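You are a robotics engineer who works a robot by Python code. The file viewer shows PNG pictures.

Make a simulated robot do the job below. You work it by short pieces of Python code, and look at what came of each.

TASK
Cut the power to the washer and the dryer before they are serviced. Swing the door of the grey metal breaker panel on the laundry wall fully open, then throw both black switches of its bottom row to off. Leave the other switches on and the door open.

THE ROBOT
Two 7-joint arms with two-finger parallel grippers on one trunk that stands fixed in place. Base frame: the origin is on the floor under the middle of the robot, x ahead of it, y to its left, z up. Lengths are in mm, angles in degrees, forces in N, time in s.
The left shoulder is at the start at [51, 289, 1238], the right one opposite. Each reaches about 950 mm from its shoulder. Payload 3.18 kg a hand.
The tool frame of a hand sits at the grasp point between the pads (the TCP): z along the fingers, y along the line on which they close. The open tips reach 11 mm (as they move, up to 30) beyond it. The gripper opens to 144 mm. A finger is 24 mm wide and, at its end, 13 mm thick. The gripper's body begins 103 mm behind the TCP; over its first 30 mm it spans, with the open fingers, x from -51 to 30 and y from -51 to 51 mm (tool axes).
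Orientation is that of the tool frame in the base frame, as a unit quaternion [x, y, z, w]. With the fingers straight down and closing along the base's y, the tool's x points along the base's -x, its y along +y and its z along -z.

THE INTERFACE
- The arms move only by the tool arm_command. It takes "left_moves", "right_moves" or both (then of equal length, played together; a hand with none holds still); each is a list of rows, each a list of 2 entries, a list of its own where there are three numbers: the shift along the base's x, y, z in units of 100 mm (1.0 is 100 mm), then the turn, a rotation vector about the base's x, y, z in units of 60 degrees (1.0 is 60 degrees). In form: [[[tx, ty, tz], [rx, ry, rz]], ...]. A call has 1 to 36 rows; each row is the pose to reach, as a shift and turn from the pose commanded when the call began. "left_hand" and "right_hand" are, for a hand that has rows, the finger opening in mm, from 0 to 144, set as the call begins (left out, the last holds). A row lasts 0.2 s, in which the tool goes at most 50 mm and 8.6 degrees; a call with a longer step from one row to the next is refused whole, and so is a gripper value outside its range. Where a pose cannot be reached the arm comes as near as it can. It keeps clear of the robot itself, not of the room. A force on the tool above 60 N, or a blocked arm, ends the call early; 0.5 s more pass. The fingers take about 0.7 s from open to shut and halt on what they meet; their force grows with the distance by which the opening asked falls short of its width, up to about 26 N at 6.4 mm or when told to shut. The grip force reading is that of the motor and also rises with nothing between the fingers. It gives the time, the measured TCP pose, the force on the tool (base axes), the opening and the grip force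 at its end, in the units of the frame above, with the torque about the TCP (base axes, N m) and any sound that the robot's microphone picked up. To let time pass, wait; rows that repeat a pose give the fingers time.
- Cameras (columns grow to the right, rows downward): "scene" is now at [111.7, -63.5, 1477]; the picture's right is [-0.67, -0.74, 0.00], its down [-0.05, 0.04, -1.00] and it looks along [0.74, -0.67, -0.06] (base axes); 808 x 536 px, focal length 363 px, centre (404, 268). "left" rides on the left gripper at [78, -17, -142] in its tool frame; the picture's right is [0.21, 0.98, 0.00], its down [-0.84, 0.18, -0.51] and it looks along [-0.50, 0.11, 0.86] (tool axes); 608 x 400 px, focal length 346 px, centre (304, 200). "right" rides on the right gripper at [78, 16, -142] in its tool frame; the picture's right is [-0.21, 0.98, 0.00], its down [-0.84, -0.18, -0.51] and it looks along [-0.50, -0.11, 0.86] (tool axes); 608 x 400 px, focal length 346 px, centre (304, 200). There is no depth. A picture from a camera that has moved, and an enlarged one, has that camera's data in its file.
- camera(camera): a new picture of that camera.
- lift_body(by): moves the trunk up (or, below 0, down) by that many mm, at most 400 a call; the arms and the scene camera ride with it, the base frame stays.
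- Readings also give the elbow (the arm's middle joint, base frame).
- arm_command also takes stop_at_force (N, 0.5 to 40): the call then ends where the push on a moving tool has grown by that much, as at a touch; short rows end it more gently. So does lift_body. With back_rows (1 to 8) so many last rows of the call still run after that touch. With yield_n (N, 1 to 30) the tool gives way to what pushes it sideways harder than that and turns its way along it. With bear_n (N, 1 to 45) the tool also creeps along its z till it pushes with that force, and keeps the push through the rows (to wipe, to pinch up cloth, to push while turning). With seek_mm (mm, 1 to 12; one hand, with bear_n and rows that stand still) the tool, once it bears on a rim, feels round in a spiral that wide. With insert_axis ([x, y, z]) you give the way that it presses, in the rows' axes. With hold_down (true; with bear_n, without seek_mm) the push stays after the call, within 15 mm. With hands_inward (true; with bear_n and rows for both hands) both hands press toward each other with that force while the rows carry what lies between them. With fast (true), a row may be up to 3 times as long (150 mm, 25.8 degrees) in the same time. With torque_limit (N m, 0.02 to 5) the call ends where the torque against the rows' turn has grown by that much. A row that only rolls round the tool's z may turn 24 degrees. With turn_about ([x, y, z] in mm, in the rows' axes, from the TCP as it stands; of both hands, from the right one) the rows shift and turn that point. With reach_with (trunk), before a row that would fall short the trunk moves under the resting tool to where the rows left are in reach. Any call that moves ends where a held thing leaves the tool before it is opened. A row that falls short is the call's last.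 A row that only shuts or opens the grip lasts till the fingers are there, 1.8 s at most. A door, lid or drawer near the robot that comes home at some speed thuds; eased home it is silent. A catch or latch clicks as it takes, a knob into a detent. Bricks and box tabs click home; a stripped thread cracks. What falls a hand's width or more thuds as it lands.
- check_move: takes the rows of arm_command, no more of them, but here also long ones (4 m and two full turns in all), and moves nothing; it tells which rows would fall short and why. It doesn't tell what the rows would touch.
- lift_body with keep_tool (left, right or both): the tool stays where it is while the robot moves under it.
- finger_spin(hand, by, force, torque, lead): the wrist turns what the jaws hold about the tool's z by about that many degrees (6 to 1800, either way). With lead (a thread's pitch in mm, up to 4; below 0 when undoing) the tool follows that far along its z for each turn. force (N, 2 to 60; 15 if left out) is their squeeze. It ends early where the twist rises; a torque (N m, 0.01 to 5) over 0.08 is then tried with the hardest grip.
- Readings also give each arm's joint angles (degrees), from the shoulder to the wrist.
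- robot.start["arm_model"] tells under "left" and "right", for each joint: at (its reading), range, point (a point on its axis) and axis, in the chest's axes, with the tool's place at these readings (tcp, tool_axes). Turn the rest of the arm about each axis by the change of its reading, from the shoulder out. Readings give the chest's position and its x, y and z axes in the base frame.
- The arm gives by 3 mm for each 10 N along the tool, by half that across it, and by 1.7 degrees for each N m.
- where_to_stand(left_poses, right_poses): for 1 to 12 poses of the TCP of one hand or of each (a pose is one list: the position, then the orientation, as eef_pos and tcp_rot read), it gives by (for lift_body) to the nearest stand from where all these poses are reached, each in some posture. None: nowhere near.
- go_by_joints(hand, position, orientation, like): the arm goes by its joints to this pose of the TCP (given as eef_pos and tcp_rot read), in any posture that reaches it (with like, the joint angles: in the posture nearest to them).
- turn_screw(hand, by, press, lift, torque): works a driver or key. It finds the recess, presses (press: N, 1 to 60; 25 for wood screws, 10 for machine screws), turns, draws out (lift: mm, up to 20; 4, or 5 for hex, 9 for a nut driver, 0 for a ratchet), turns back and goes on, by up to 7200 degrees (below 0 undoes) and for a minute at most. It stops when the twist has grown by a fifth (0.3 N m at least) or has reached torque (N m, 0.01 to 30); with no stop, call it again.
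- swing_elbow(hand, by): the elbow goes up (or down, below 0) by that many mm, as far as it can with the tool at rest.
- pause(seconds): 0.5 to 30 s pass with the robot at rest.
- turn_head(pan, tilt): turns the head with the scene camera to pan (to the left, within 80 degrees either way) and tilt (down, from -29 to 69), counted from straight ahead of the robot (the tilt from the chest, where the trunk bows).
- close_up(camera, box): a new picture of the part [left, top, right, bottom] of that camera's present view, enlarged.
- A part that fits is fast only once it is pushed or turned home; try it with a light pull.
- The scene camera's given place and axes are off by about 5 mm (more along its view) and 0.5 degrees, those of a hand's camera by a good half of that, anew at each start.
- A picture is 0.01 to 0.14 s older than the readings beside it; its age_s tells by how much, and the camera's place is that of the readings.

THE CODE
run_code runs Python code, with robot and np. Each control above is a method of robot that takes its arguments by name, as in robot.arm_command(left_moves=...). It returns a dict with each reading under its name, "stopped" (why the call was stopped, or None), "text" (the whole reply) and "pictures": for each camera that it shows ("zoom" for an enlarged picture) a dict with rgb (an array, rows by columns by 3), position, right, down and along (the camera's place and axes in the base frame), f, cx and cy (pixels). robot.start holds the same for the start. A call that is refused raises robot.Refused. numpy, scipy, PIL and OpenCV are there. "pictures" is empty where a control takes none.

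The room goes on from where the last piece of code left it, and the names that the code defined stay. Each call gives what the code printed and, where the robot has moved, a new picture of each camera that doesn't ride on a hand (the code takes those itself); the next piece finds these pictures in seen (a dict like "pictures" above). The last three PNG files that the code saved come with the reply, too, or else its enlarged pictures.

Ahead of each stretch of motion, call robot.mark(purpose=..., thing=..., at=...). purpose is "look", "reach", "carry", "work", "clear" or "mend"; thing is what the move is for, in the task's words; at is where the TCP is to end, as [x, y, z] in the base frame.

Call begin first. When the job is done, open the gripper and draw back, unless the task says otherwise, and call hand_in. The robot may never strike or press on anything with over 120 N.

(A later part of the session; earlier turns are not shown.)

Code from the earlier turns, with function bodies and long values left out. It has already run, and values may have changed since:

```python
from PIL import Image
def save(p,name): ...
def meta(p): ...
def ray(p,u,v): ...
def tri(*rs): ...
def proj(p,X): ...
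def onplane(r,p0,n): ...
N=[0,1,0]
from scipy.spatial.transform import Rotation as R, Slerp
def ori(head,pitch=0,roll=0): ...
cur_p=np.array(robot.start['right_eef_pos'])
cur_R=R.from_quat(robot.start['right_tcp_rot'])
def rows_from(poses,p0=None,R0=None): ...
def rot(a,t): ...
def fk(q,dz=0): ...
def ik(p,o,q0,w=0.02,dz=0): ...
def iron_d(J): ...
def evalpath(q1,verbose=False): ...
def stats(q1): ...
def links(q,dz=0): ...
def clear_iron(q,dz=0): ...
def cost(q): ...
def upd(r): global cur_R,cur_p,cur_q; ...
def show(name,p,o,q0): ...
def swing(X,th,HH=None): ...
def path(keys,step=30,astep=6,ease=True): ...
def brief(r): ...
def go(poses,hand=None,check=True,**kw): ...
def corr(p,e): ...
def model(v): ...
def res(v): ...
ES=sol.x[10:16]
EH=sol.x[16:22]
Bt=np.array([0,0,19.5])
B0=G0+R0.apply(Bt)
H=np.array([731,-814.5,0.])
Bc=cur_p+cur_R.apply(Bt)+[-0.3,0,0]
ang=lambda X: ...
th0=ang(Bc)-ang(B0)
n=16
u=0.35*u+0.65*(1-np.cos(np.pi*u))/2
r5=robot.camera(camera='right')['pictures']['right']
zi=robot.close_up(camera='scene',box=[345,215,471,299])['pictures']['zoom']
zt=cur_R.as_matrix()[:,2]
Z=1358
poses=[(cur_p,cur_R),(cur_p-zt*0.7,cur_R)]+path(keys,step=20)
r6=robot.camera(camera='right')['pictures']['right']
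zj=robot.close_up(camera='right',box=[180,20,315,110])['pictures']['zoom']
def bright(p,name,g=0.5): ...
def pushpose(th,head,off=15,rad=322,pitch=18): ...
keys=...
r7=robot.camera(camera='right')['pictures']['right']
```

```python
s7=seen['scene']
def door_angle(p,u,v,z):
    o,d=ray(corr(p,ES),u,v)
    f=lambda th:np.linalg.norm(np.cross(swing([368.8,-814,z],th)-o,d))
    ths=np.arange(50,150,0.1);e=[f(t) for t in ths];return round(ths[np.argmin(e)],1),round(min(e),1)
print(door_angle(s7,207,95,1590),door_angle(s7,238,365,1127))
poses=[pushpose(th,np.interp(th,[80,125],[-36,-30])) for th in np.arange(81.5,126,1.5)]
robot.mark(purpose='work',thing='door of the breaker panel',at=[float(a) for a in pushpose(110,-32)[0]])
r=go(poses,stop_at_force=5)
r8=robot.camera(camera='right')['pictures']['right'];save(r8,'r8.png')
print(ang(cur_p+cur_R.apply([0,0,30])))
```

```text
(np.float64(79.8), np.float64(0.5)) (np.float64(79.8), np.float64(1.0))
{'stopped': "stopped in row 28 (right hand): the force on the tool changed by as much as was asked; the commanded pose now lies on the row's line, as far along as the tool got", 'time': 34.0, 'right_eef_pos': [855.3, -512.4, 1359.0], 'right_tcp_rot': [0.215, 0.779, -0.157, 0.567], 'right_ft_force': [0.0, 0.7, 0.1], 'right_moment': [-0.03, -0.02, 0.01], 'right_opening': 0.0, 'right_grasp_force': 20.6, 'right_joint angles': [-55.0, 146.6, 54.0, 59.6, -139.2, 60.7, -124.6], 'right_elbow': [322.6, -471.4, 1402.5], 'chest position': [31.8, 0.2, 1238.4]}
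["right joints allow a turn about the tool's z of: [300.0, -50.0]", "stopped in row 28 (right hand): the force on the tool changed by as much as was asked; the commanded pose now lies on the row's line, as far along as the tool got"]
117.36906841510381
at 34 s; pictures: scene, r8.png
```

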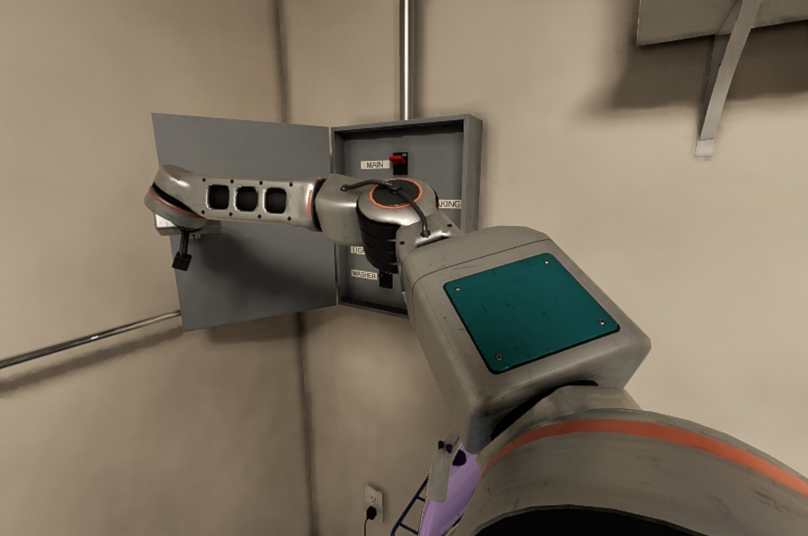

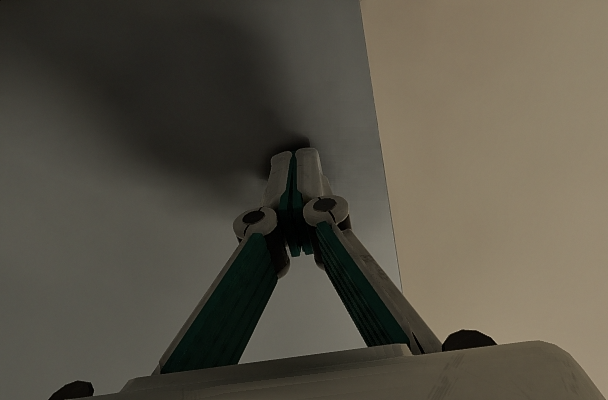

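```python
s8=seen['scene']
print(door_angle(s8,152,113,1590),door_angle(s8,184,331,1127))
zk=robot.close_up(camera='scene',box=[130,280,250,360])['pictures']['zoom'];bright(zk,'zk.png',0.7)
bright(zi,'zi_b.png',0.45)
a=corr(zi,ES);b=corr(zj,EH)
for n,(u,v),(u2,v2) in [('D top near',(504,376),(127,238)),('D top far',(409,365),(252,225)),('D bot near',(501,506),(88,58)),('D bot far',(409,491),(216,51)),('W top near',(304,347),(398,211)),('W top far',(219,338),(507,199)),('W bot near',(304,473),(367,43)),('W bot far',(220,458),(478,37)),('W tip',(226,387),(476,147)),('D tip',(423,417),(201,169))]:
    print(n,tri(ray(a,u,v),ray(b,u2,v2)))
```

```text
(np.float64(117.5), np.float64(4.7)) (np.float64(119.2), np.float64(6.0))
D top near (array([ 487.6, -857.5, 1236. ]), [1.3, 1.3])
D top far (array([ 525.6, -849.8, 1237.4]), [1.2, 1.2])
D bot near (array([ 488.3, -857. , 1183.6]), [1.1, 1.1])
D bot far (array([ 526.4, -851.1, 1185.4]), [1.1, 1.1])
W top near (array([ 580.4, -859.6, 1236.1]), [1.2, 1.2])
W top far (array([ 619.7, -855.7, 1236.3]), [0.8, 0.8])
W bot near (array([ 580.1, -857.8, 1183.3]), [0.8, 0.8])
W bot far (array([ 618.7, -853.2, 1184.9]), [1.1, 1.1])
W tip (array([ 596.1, -825.5, 1225.2]), [0.7, 0.7])
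D tip (array([ 505.2, -824.7, 1225. ]), [1.1, 1.1])
at 34 s; pictures: zk.png, zi_b.png
```

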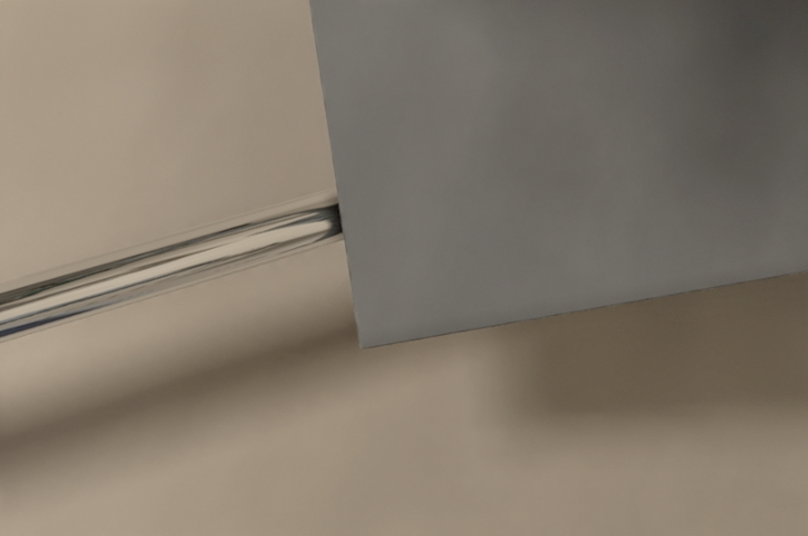

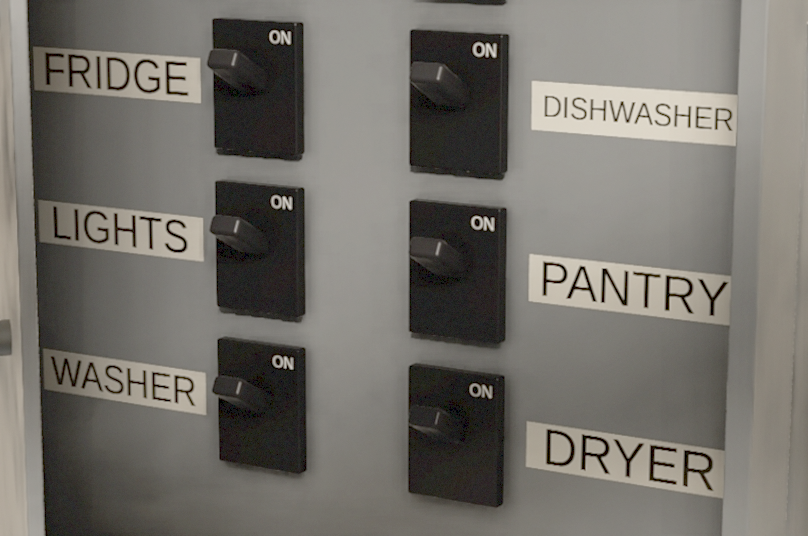

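```python
def swpose(x,y,z,o):
    # (x,y,z): where the lower edge of the shut fingertips is to be
    return np.array([x,y,z])-o.apply([12,0,30]),o
for head,pitch in ((-88,8),(-85,12),(-85,15)):
    o=ori(head,pitch,180)
    keys=[(cur_p-cur_R.apply([0,0,45])+[0,-10,-12],ori(-36,18,180)),([690,-580,1320],ori(-62,15,180)),swpose(597,-785,1243,o)]
    allp=keys+[swpose(597,-836,1236,o),swpose(597,-836,1204,o),swpose(597,-810,1212,o),swpose(505,-805,1236,o),swpose(505,-836,1236,o),swpose(505,-836,1204,o),swpose(500,-700,1260,o)]
    c=robot.check_move(right_moves=rows_from(allp))['text'];print(head,pitch,c)
    q=cur_q
    for i,(p,oo) in enumerate(allp): q=show(i+1,p,oo,q)
```

```text
-88 8 every row is in reach
1 [ -49.7  146.3   49.7   69.4 -144.3   71.5 -118.9] err 0.0 elbow [ 306.8 -470.7 1426.6] iron 318
2 [ -39.2  145.4   31.2   87.4 -154.3   99.5 -105.3] err 0.0 elbow [ 268.5 -482.1 1460.3] iron 336
3 [ -44.7  140.    16.2   78.7 -161.   108.8  -99.1] err 0.0 elbow [ 274.1 -515.6 1419.2] iron 320
4 [ -47.2  136.1   17.1   72.4 -161.6  102.1  -99.2] err 0.0 elbow [ 269.9 -534.3 1398.5] iron 308
5 [ -50.3  135.6   17.4   73.  -162.5  102.1  -95.8] err 0.0 elbow [ 276.8 -536.5 1384.9] iron 287
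6 [ -48.4  137.6   16.7   76.3 -162.1  105.6  -96.2] err 0.0 elbow [ 278.1 -527.2 1397.8] iron 299
7 [ -27.9  135.5    0.8   98.1 -164.   109.7  -91.9] err 0.0 elbow [ 202.  -543.4 1453. ] iron 281
8 [ -27.8  133.4   -0.6   94.4 -164.   105.2  -91.9] err 0.0 elbow [ 196.9 -553.4 1444.3] iron 277
9 [ -31.5  133.5   -1.2   94.9 -164.   104.5  -87.1] err 0.0 elbow [ 210. -553. 1435.] iron 250
10 [ -26.3  147.     4.5  107.6 -156.2  119.1  -90.5] err 0.0 elbow [ 216.9 -484.7 1499. ] iron 323
-85 12 every row is in reach
1 [ -49.7  146.3   49.7   69.4 -144.3   71.5 -118.9] err 0.0 elbow [ 306.8 -470.7 1426.6] iron 318
2 [ -39.2  145.4   31.2   87.4 -154.3   99.5 -105.3] err 0.0 elbow [ 268.5 -482.1 1460.3] iron 336
3 [ -41.2  136.9   17.7   81.2 -159.9  105.8 -100.9] err 0.0 elbow [ 254.7 -530.1 1423.1] iron 322
4 [ -43.6  133.1   18.5   75.  -160.4   99.1 -101.3] err 0.0 elbow [ 250.4 -547.6 1402.8] iron 311
5 [ -46.6  132.4   18.7   75.8 -161.5   99.   -97.8] err 0.0 elbow [ 256.7 -550.4 1390.2] iron 291
6 [ -44.8  134.4   18.    79.1 -161.2  102.6  -98. ] err 0.0 elbow [ 258.1 -541.6 1402.7] iron 303
7 [ -23.1  131.5    1.8   99.9 -164.   107.3  -95.6] err 0.0 elbow [ 176.4 -560.6 1448.3] iron 290
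8 [ -22.8  129.4    0.4   96.1 -164.   102.8  -96. ] err 0.0 elbow [ 171.1 -569.8 1439. ] iron 285
9 [ -26.2  129.7   -0.8   96.9 -164.   101.6  -90.7] err 0.0 elbow [ 183.3 -568.9 1432.6] iron 258
10 [ -22.3  143.7    5.3  109.4 -155.3  115.8  -92.4] err 0.0 elbow [ 193.6 -501.5 1499.5] iron 331
-85 15 every row is in reach
1 [ -49.7  146.3   49.7   69.4 -144.3   71.5 -118.9] err 0.0 elbow [ 306.8 -470.7 1426.6] iron 318
2 [ -39.2  145.4   31.2   87.4 -154.3   99.5 -105.3] err 0.0 elbow [ 268.5 -482.1 1460.3] iron 336
3 [ -40.6  136.1   19.3   80.  -157.5  104.9 -103.2] err 0.0 elbow [ 250.5 -533.4 1423.2] iron 321
4 [ -43.   132.4   20.1   73.8 -157.8   98.2 -103.9] err 0.0 elbow [ 247.  -549.9 1403.1] iron 311
5 [ -45.9  131.7   20.2   74.9 -159.    98.  -100.3] err 0.0 elbow [ 252.5 -553.2 1390.9] iron 298
6 [ -44.1  133.6   19.6   78.2 -158.7  101.6 -100.4] err 0.0 elbow [ 253.5 -545.  1403.1] iron 309
7 [ -22.   128.9    4.4   98.9 -163.5  107.9 -100. ] err 0.0 elbow [ 167.9 -570.2 1440.3] iron 301
8 [ -21.7  126.4    3.7   95.  -164.   104.  -101.1] err 0.0 elbow [ 162.3 -580.3 1428.7] iron 296
9 [ -24.8  126.6    2.3   96.  -164.   102.6  -95.8] err 0.0 elbow [ 172.4 -580.1 1422.9] iron 270
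10 [ -21.2  140.6    7.9  108.4 -155.7  117.3  -96.8] err 0.0 elbow [ 184.7 -516.1 1491.7] iron 342
at 34 s; pictures: scene
```

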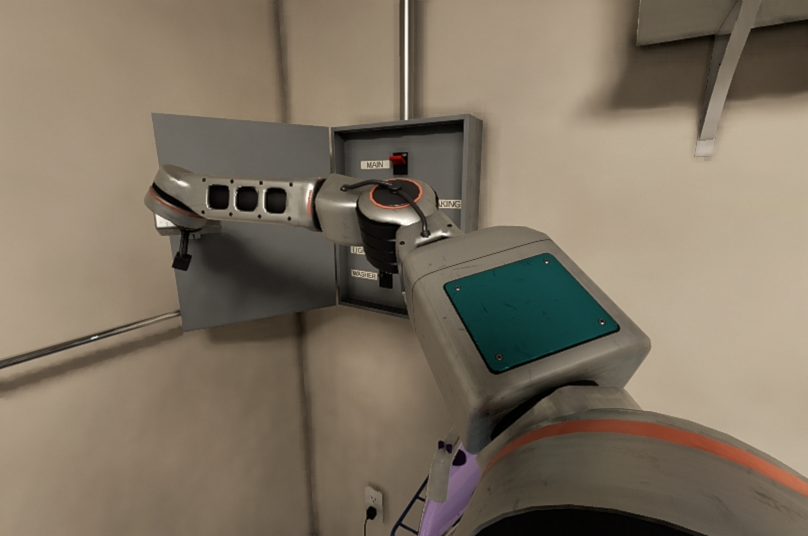

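```python
osw=ori(-85,15,180)
keys=[(cur_p-cur_R.apply([0,0,45])+[0,-22,-16],ori(-37,18,180)),([690,-580,1320],ori(-62,16,180)),swpose(594,-788,1243,osw)]
robot.mark(purpose='reach',thing='washer switch, bottom row',at=[float(a) for a in keys[-1][0]])
r=go(path(keys,step=28,astep=5));print(keys[-1][0])
r9=robot.camera(camera='right')['pictures']['right'];bright(r9,'r9.png',0.6)
zl=robot.close_up(camera='right',box=[225,70,375,170])['pictures']['zoom'];bright(zl,'zl.png',0.45)
zm=robot.close_up(camera='right',box=[65,80,215,180])['pictures']['zoom'];bright(zm,'zm.png',0.45)
```

```text
{'stopped': None, 'time': 37.9, 'right_eef_pos': [592.4, -763.0, 1262.2], 'right_tcp_rot': [0.534, 0.584, -0.412, 0.452], 'right_ft_force': [-0.2, -0.3, 0.2], 'right_moment': [0.0, 0.0, 0.01], 'right_opening': 0.0, 'right_grasp_force': 21.0, 'right_joint angles': [-39.7, 136.3, 17.6, 80.6, -156.8, 103.6, -101.9], 'right_elbow': [246.1, -531.5, 1426.5], 'chest position': [31.9, 0.2, 1238.8]}
["right joints allow a turn about the tool's z of: [280.0, -80.0]"]
[ 591.7 -762.2 1262.4]
at 38 s; pictures: scene, r9.png, zl.png, zm.png
```

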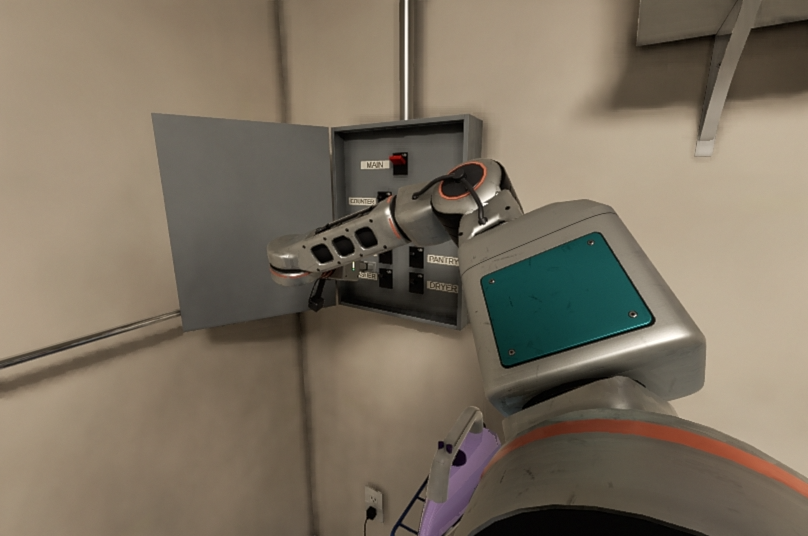

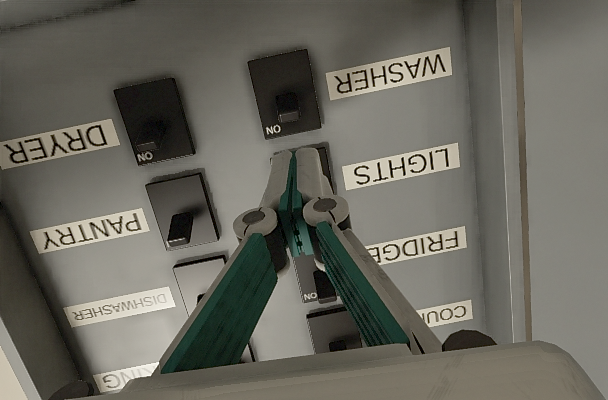

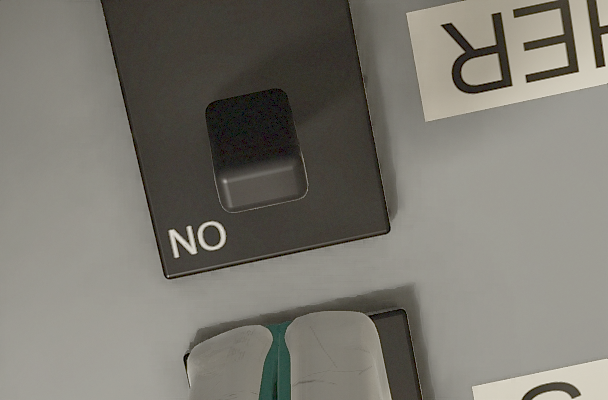

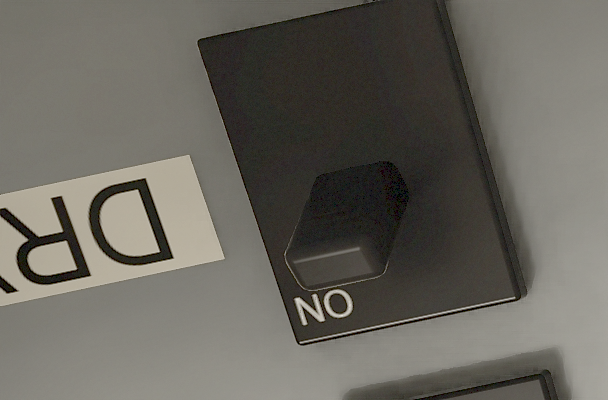

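```python
c=corr(zl,EH);d=corr(zm,EH)
print('W tip',tri(ray(a,226,387),ray(b,476,147),ray(c,263,187)))
print('D tip',tri(ray(a,423,417),ray(b,201,169),ray(d,329,269)),tri(ray(b,201,169),ray(d,329,269)))
print('W plate top near',tri(ray(a,302,347),ray(b,402,208),ray(c,167,275)),tri(ray(b,402,208),ray(c,167,275)))
print('W plate top far',tri(ray(a,219,338),ray(b,507,199),ray(c,390,232)),tri(ray(b,507,199),ray(c,390,232)))
print('D plate top near',tri(ray(a,502,376),ray(b,131,237),ray(d,301,342)),tri(ray(b,131,237),ray(d,301,342)))
print('D plate top far',tri(ray(a,409,365),ray(b,252,225),ray(d,518,298)))
print('D plate bot near',tri(ray(a,499,506),ray(b,90,58),ray(d,199,40)))
print('P tip',tri(ray(a,424,248),ray(b,249,392),ray(corr(r9,EH),177,242)))
print('W root low',onplane(ray(c,246,94),[0,-853,0],N))
Tm=cur_R.as_matrix()
X=onplane(ray(c,279,320),cur_p+Tm[:,0]*12,Tm[:,0]);print(Tm.T@(X-cur_p),X)
X=onplane(ray(c,279,320),cur_p+Tm[:,2]*30,Tm[:,2]);print(Tm.T@(X-cur_p),X)
```

```text
W tip (array([ 593.1, -820.7, 1226.2]), [1.1, 0.5, 0.7])
D tip (array([ 503.5, -820.9, 1225.9]), [1.3, 1.1, 0.3]) (array([ 503.5, -820. , 1225.3]), [0.3, 0.3])
W plate top near (array([ 574.1, -846.3, 1238.2]), [2.4, 1.9, 1.2]) (array([ 573.7, -842.3, 1237.3]), [0.2, 0.2])
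W plate top far (array([ 612.7, -844.6, 1238.6]), [1.5, 1.0, 0.9]) (array([ 612. , -842.1, 1238. ]), [0.2, 0.2])
D plate top near (array([ 484.4, -846.9, 1238. ]), [2.2, 1.9, 1.0]) (array([ 484.9, -843.9, 1237.1]), [0.0, 0.0])
D plate top far (array([ 523.1, -844.8, 1238.2]), [1.7, 1.0, 0.8])
D plate bot near (array([ 484.5, -845.8, 1187. ]), [1.7, 1.6, 0.5])
P tip (array([ 503.3, -821.8, 1290.1]), [2.2, 1.4, 1.0])
W root low [ 592.9 -853.  1210.9]
[12.  -3.7 32.8] [ 591.4 -792.  1242.3]
[13.1 -3.4 30. ] [ 591.4 -788.9 1241.9]
at 38 s; pictures: none, as the robot has not moved
```

```python
XW,XD=595.5,505.5
k=swpose(XW,-831.5,1237,osw)
robot.mark(purpose='reach',thing='washer switch, bottom row',at=[float(v) for v in k[0]])
r=go(path([k],step=14))
poses=[swpose(XW,y,z,osw) for y,z in ((-831.5,1232),(-831,1227),(-829.5,1222),(-828.5,1217),(-828,1212),(-827.5,1208))]
robot.mark(purpose='work',thing='washer switch, bottom row',at=[float(v) for v in poses[-1][0]])
r=go(poses,stop_at_force=25);print(cur_p+cur_R.apply([12,0,30]))
r10=robot.camera(camera='right')['pictures']['right'];bright(r10,'r10.png',0.6)
zn=robot.close_up(camera='right',box=[210,90,390,210])['pictures']['zoom'];bright(zn,'zn.png',0.45)
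```

```text
{'stopped': None, 'time': 39.2, 'right_eef_pos': [590.3, -806.4, 1257.3], 'right_tcp_rot': [0.535, 0.587, -0.41, 0.448], 'right_ft_force': [0.2, -0.2, 0.2], 'right_moment': [0.01, 0.01, 0.02], 'right_opening': 0.0, 'right_grasp_force': 20.3, 'right_joint angles': [-41.5, 133.6, 17.6, 75.0, -155.6, 97.4, -102.6], 'right_elbow': [247.8, -546.6, 1411.9], 'chest position': [32.0, 0.1, 1238.8]}
["right joints allow a turn about the tool's z of: [280.0, -80.0]"]
{'stopped': None, 'time': 40.9, 'right_eef_pos': [593.6, -802.4, 1225.7], 'right_tcp_rot': [0.538, 0.584, -0.412, 0.447], 'right_ft_force': [0.2, 0.0, -0.2], 'right_moment': [0.02, -0.02, 0.03], 'right_opening': 0.0, 'right_grasp_force': 20.5, 'right_joint angles': [-44.9, 134.2, 17.4, 75.3, -155.7, 97.5, -98.8], 'right_elbow': [257.7, -544.0, 1402.0], 'chest position': [32.0, -0.1, 1238.8]}
["right joints allow a turn about the tool's z of: [270.0, -80.0]", 'heard: click']
[ 595.7 -828.1 1206.3]
at 41 s; pictures: scene, r10.png, zn.png
```

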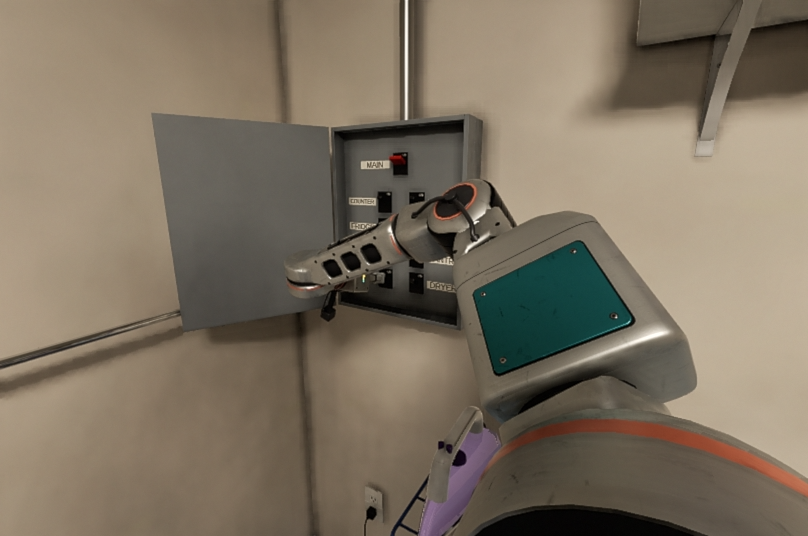

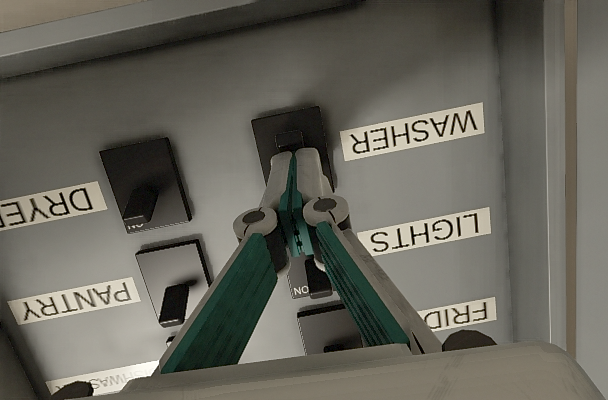

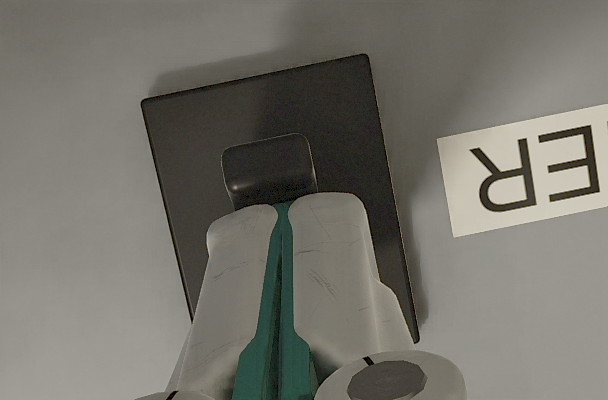

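```python
keys=[swpose(583,-806,1220,osw),swpose(545,-798,1236,osw),swpose(511,-806,1240,osw),swpose(XD,-831,1237.5,osw)]
robot.mark(purpose='reach',thing='dryer switch, bottom row',at=[float(v) for v in keys[-1][0]])
r=go(path(keys,step=15));e=cur_p+cur_R.apply([12,0,30]);print(e)
assert r['stopped'] is None and np.linalg.norm(r['right_ft_force'])<4 and abs(e[0]-XD)<6
poses=[swpose(XD,y,z,osw) for y,z in ((-831.5,1232),(-831,1227),(-829.5,1222),(-828.5,1217),(-828,1212),(-827.5,1208))]
robot.mark(purpose='work',thing='dryer switch, bottom row',at=[float(v) for v in poses[-1][0]])
r=go(poses,stop_at_force=25);print(cur_p+cur_R.apply([12,0,30]))
r11=robot.camera(camera='right')['pictures']['right'];bright(r11,'r11.png',0.6)
zo=robot.close_up(camera='right',box=[220,60,520,260])['pictures']['zoom'];bright(zo,'zo.png',0.45)
```

```text
{'stopped': None, 'time': 43.6, 'right_eef_pos': [503.6, -803.7, 1257.2], 'right_tcp_rot': [0.535, 0.586, -0.411, 0.449], 'right_ft_force': [0.1, -0.5, -0.5], 'right_moment': [-0.02, -0.01, -0.01], 'right_opening': 0.0, 'right_grasp_force': 20.6, 'right_joint angles': [-21.8, 132.7, -1.5, 95.2, -155.8, 98.0, -94.7], 'right_elbow': [168.6, -553.9, 1455.5], 'chest position': [32.1, 0.1, 1238.3]}
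["right joints allow a turn about the tool's z of: [270.0, -90.0]"]
[ 505.9 -829.5 1237.8]
{'stopped': None, 'time': 45.4, 'right_eef_pos': [503.3, -802.3, 1228.1], 'right_tcp_rot': [0.534, 0.584, -0.412, 0.452], 'right_ft_force': [0.5, 0.1, -0.2], 'right_moment': [-0.01, -0.02, -0.01], 'right_opening': 0.0, 'right_grasp_force': 20.6, 'right_joint angles': [-24.7, 132.2, -1.9, 96.8, -157.7, 98.4, -90.1], 'right_elbow': [183.7, -559.5, 1443.3], 'chest position': [32.2, 0.1, 1238.3]}
["right joints allow a turn about the tool's z of: [270.0, -90.0]", 'heard: click']
[ 505.7 -828.2 1208.9]
at 45 s; pictures: scene, r11.png, zo.png
```

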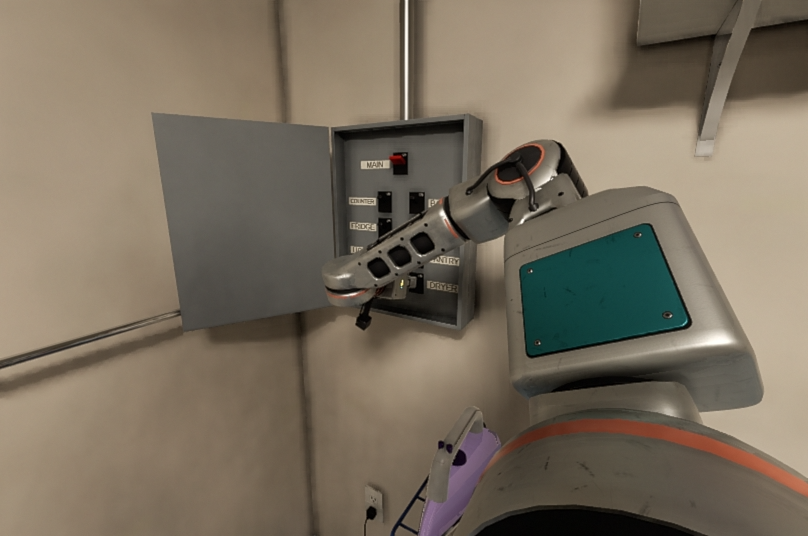

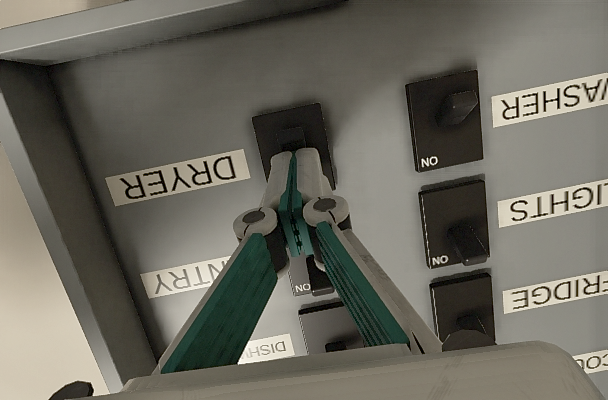

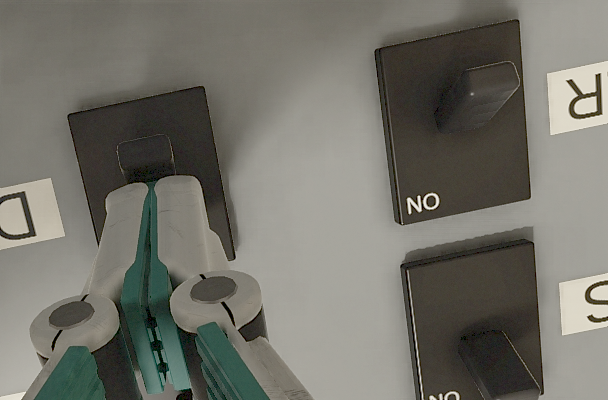

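```python
keys=[(cur_p-cur_R.apply([0,0,60]),osw),([505,-570,1340],ori(-76,18,180))]
robot.mark(purpose='clear',thing='breaker panel',at=[505,-570,1340])
r=go(path(keys,step=28),hand=90)
r12=robot.camera(camera='right')['pictures']['right']
zp=robot.close_up(camera='right',box=[110,20,530,320])['pictures']['zoom']
zp2=dict(rgb=np.asarray(zp['rgb'])[::-1,::-1]);bright(zp2,'zp.png',0.45)
zq=robot.close_up(camera='scene',box=[320,185,485,300])['pictures']['zoom'];bright(zq,'zq.png',0.45)
```

```text
{'stopped': None, 'time': 48.2, 'right_eef_pos': [504.0, -569.6, 1339.6], 'right_tcp_rot': [0.5, 0.638, -0.361, 0.462], 'right_ft_force': [-0.3, -0.3, -0.7], 'right_moment': [-0.01, -0.04, 0.0], 'right_opening': 90.3, 'right_grasp_force': 0.0, 'right_joint angles': [-15.2, 146.8, 18.4, 112.9, -146.8, 119.4, -103.3], 'right_elbow': [159.9, -477.7, 1528.6], 'chest position': [30.7, -1.2, 1238.1]}
["right joints allow a turn about the tool's z of: [290.0, -60.0]"]
at 48 s; pictures: scene, zp.png, zq.png
```

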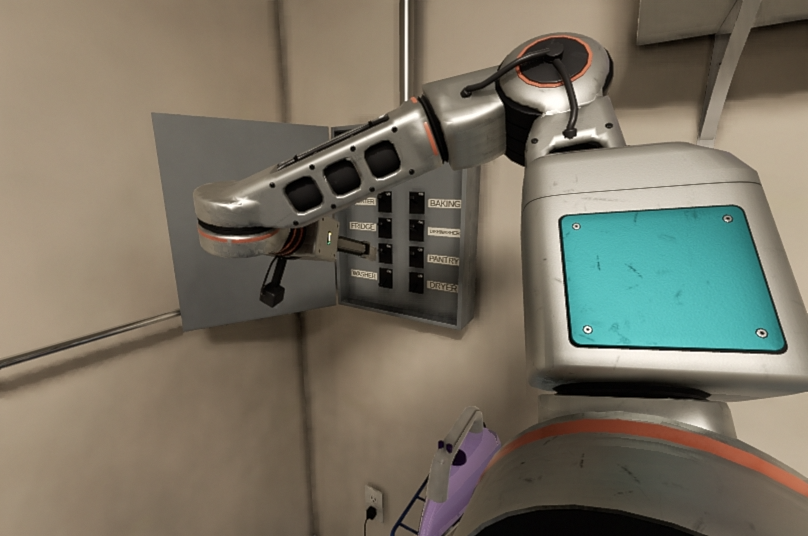

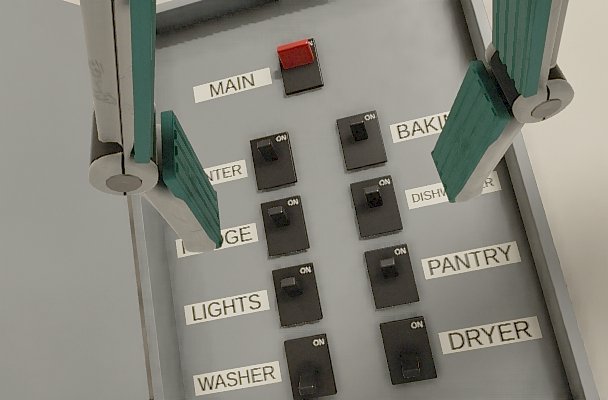

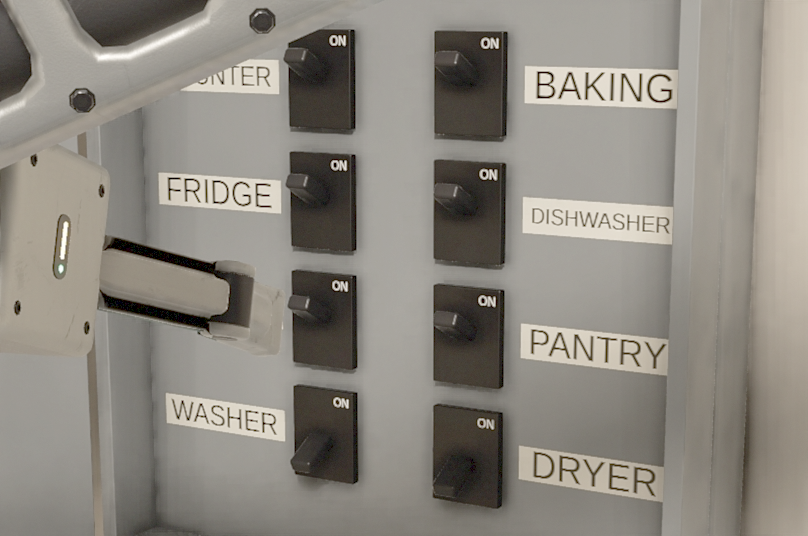

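Request:
hand_in()

```text
Handed in.
```

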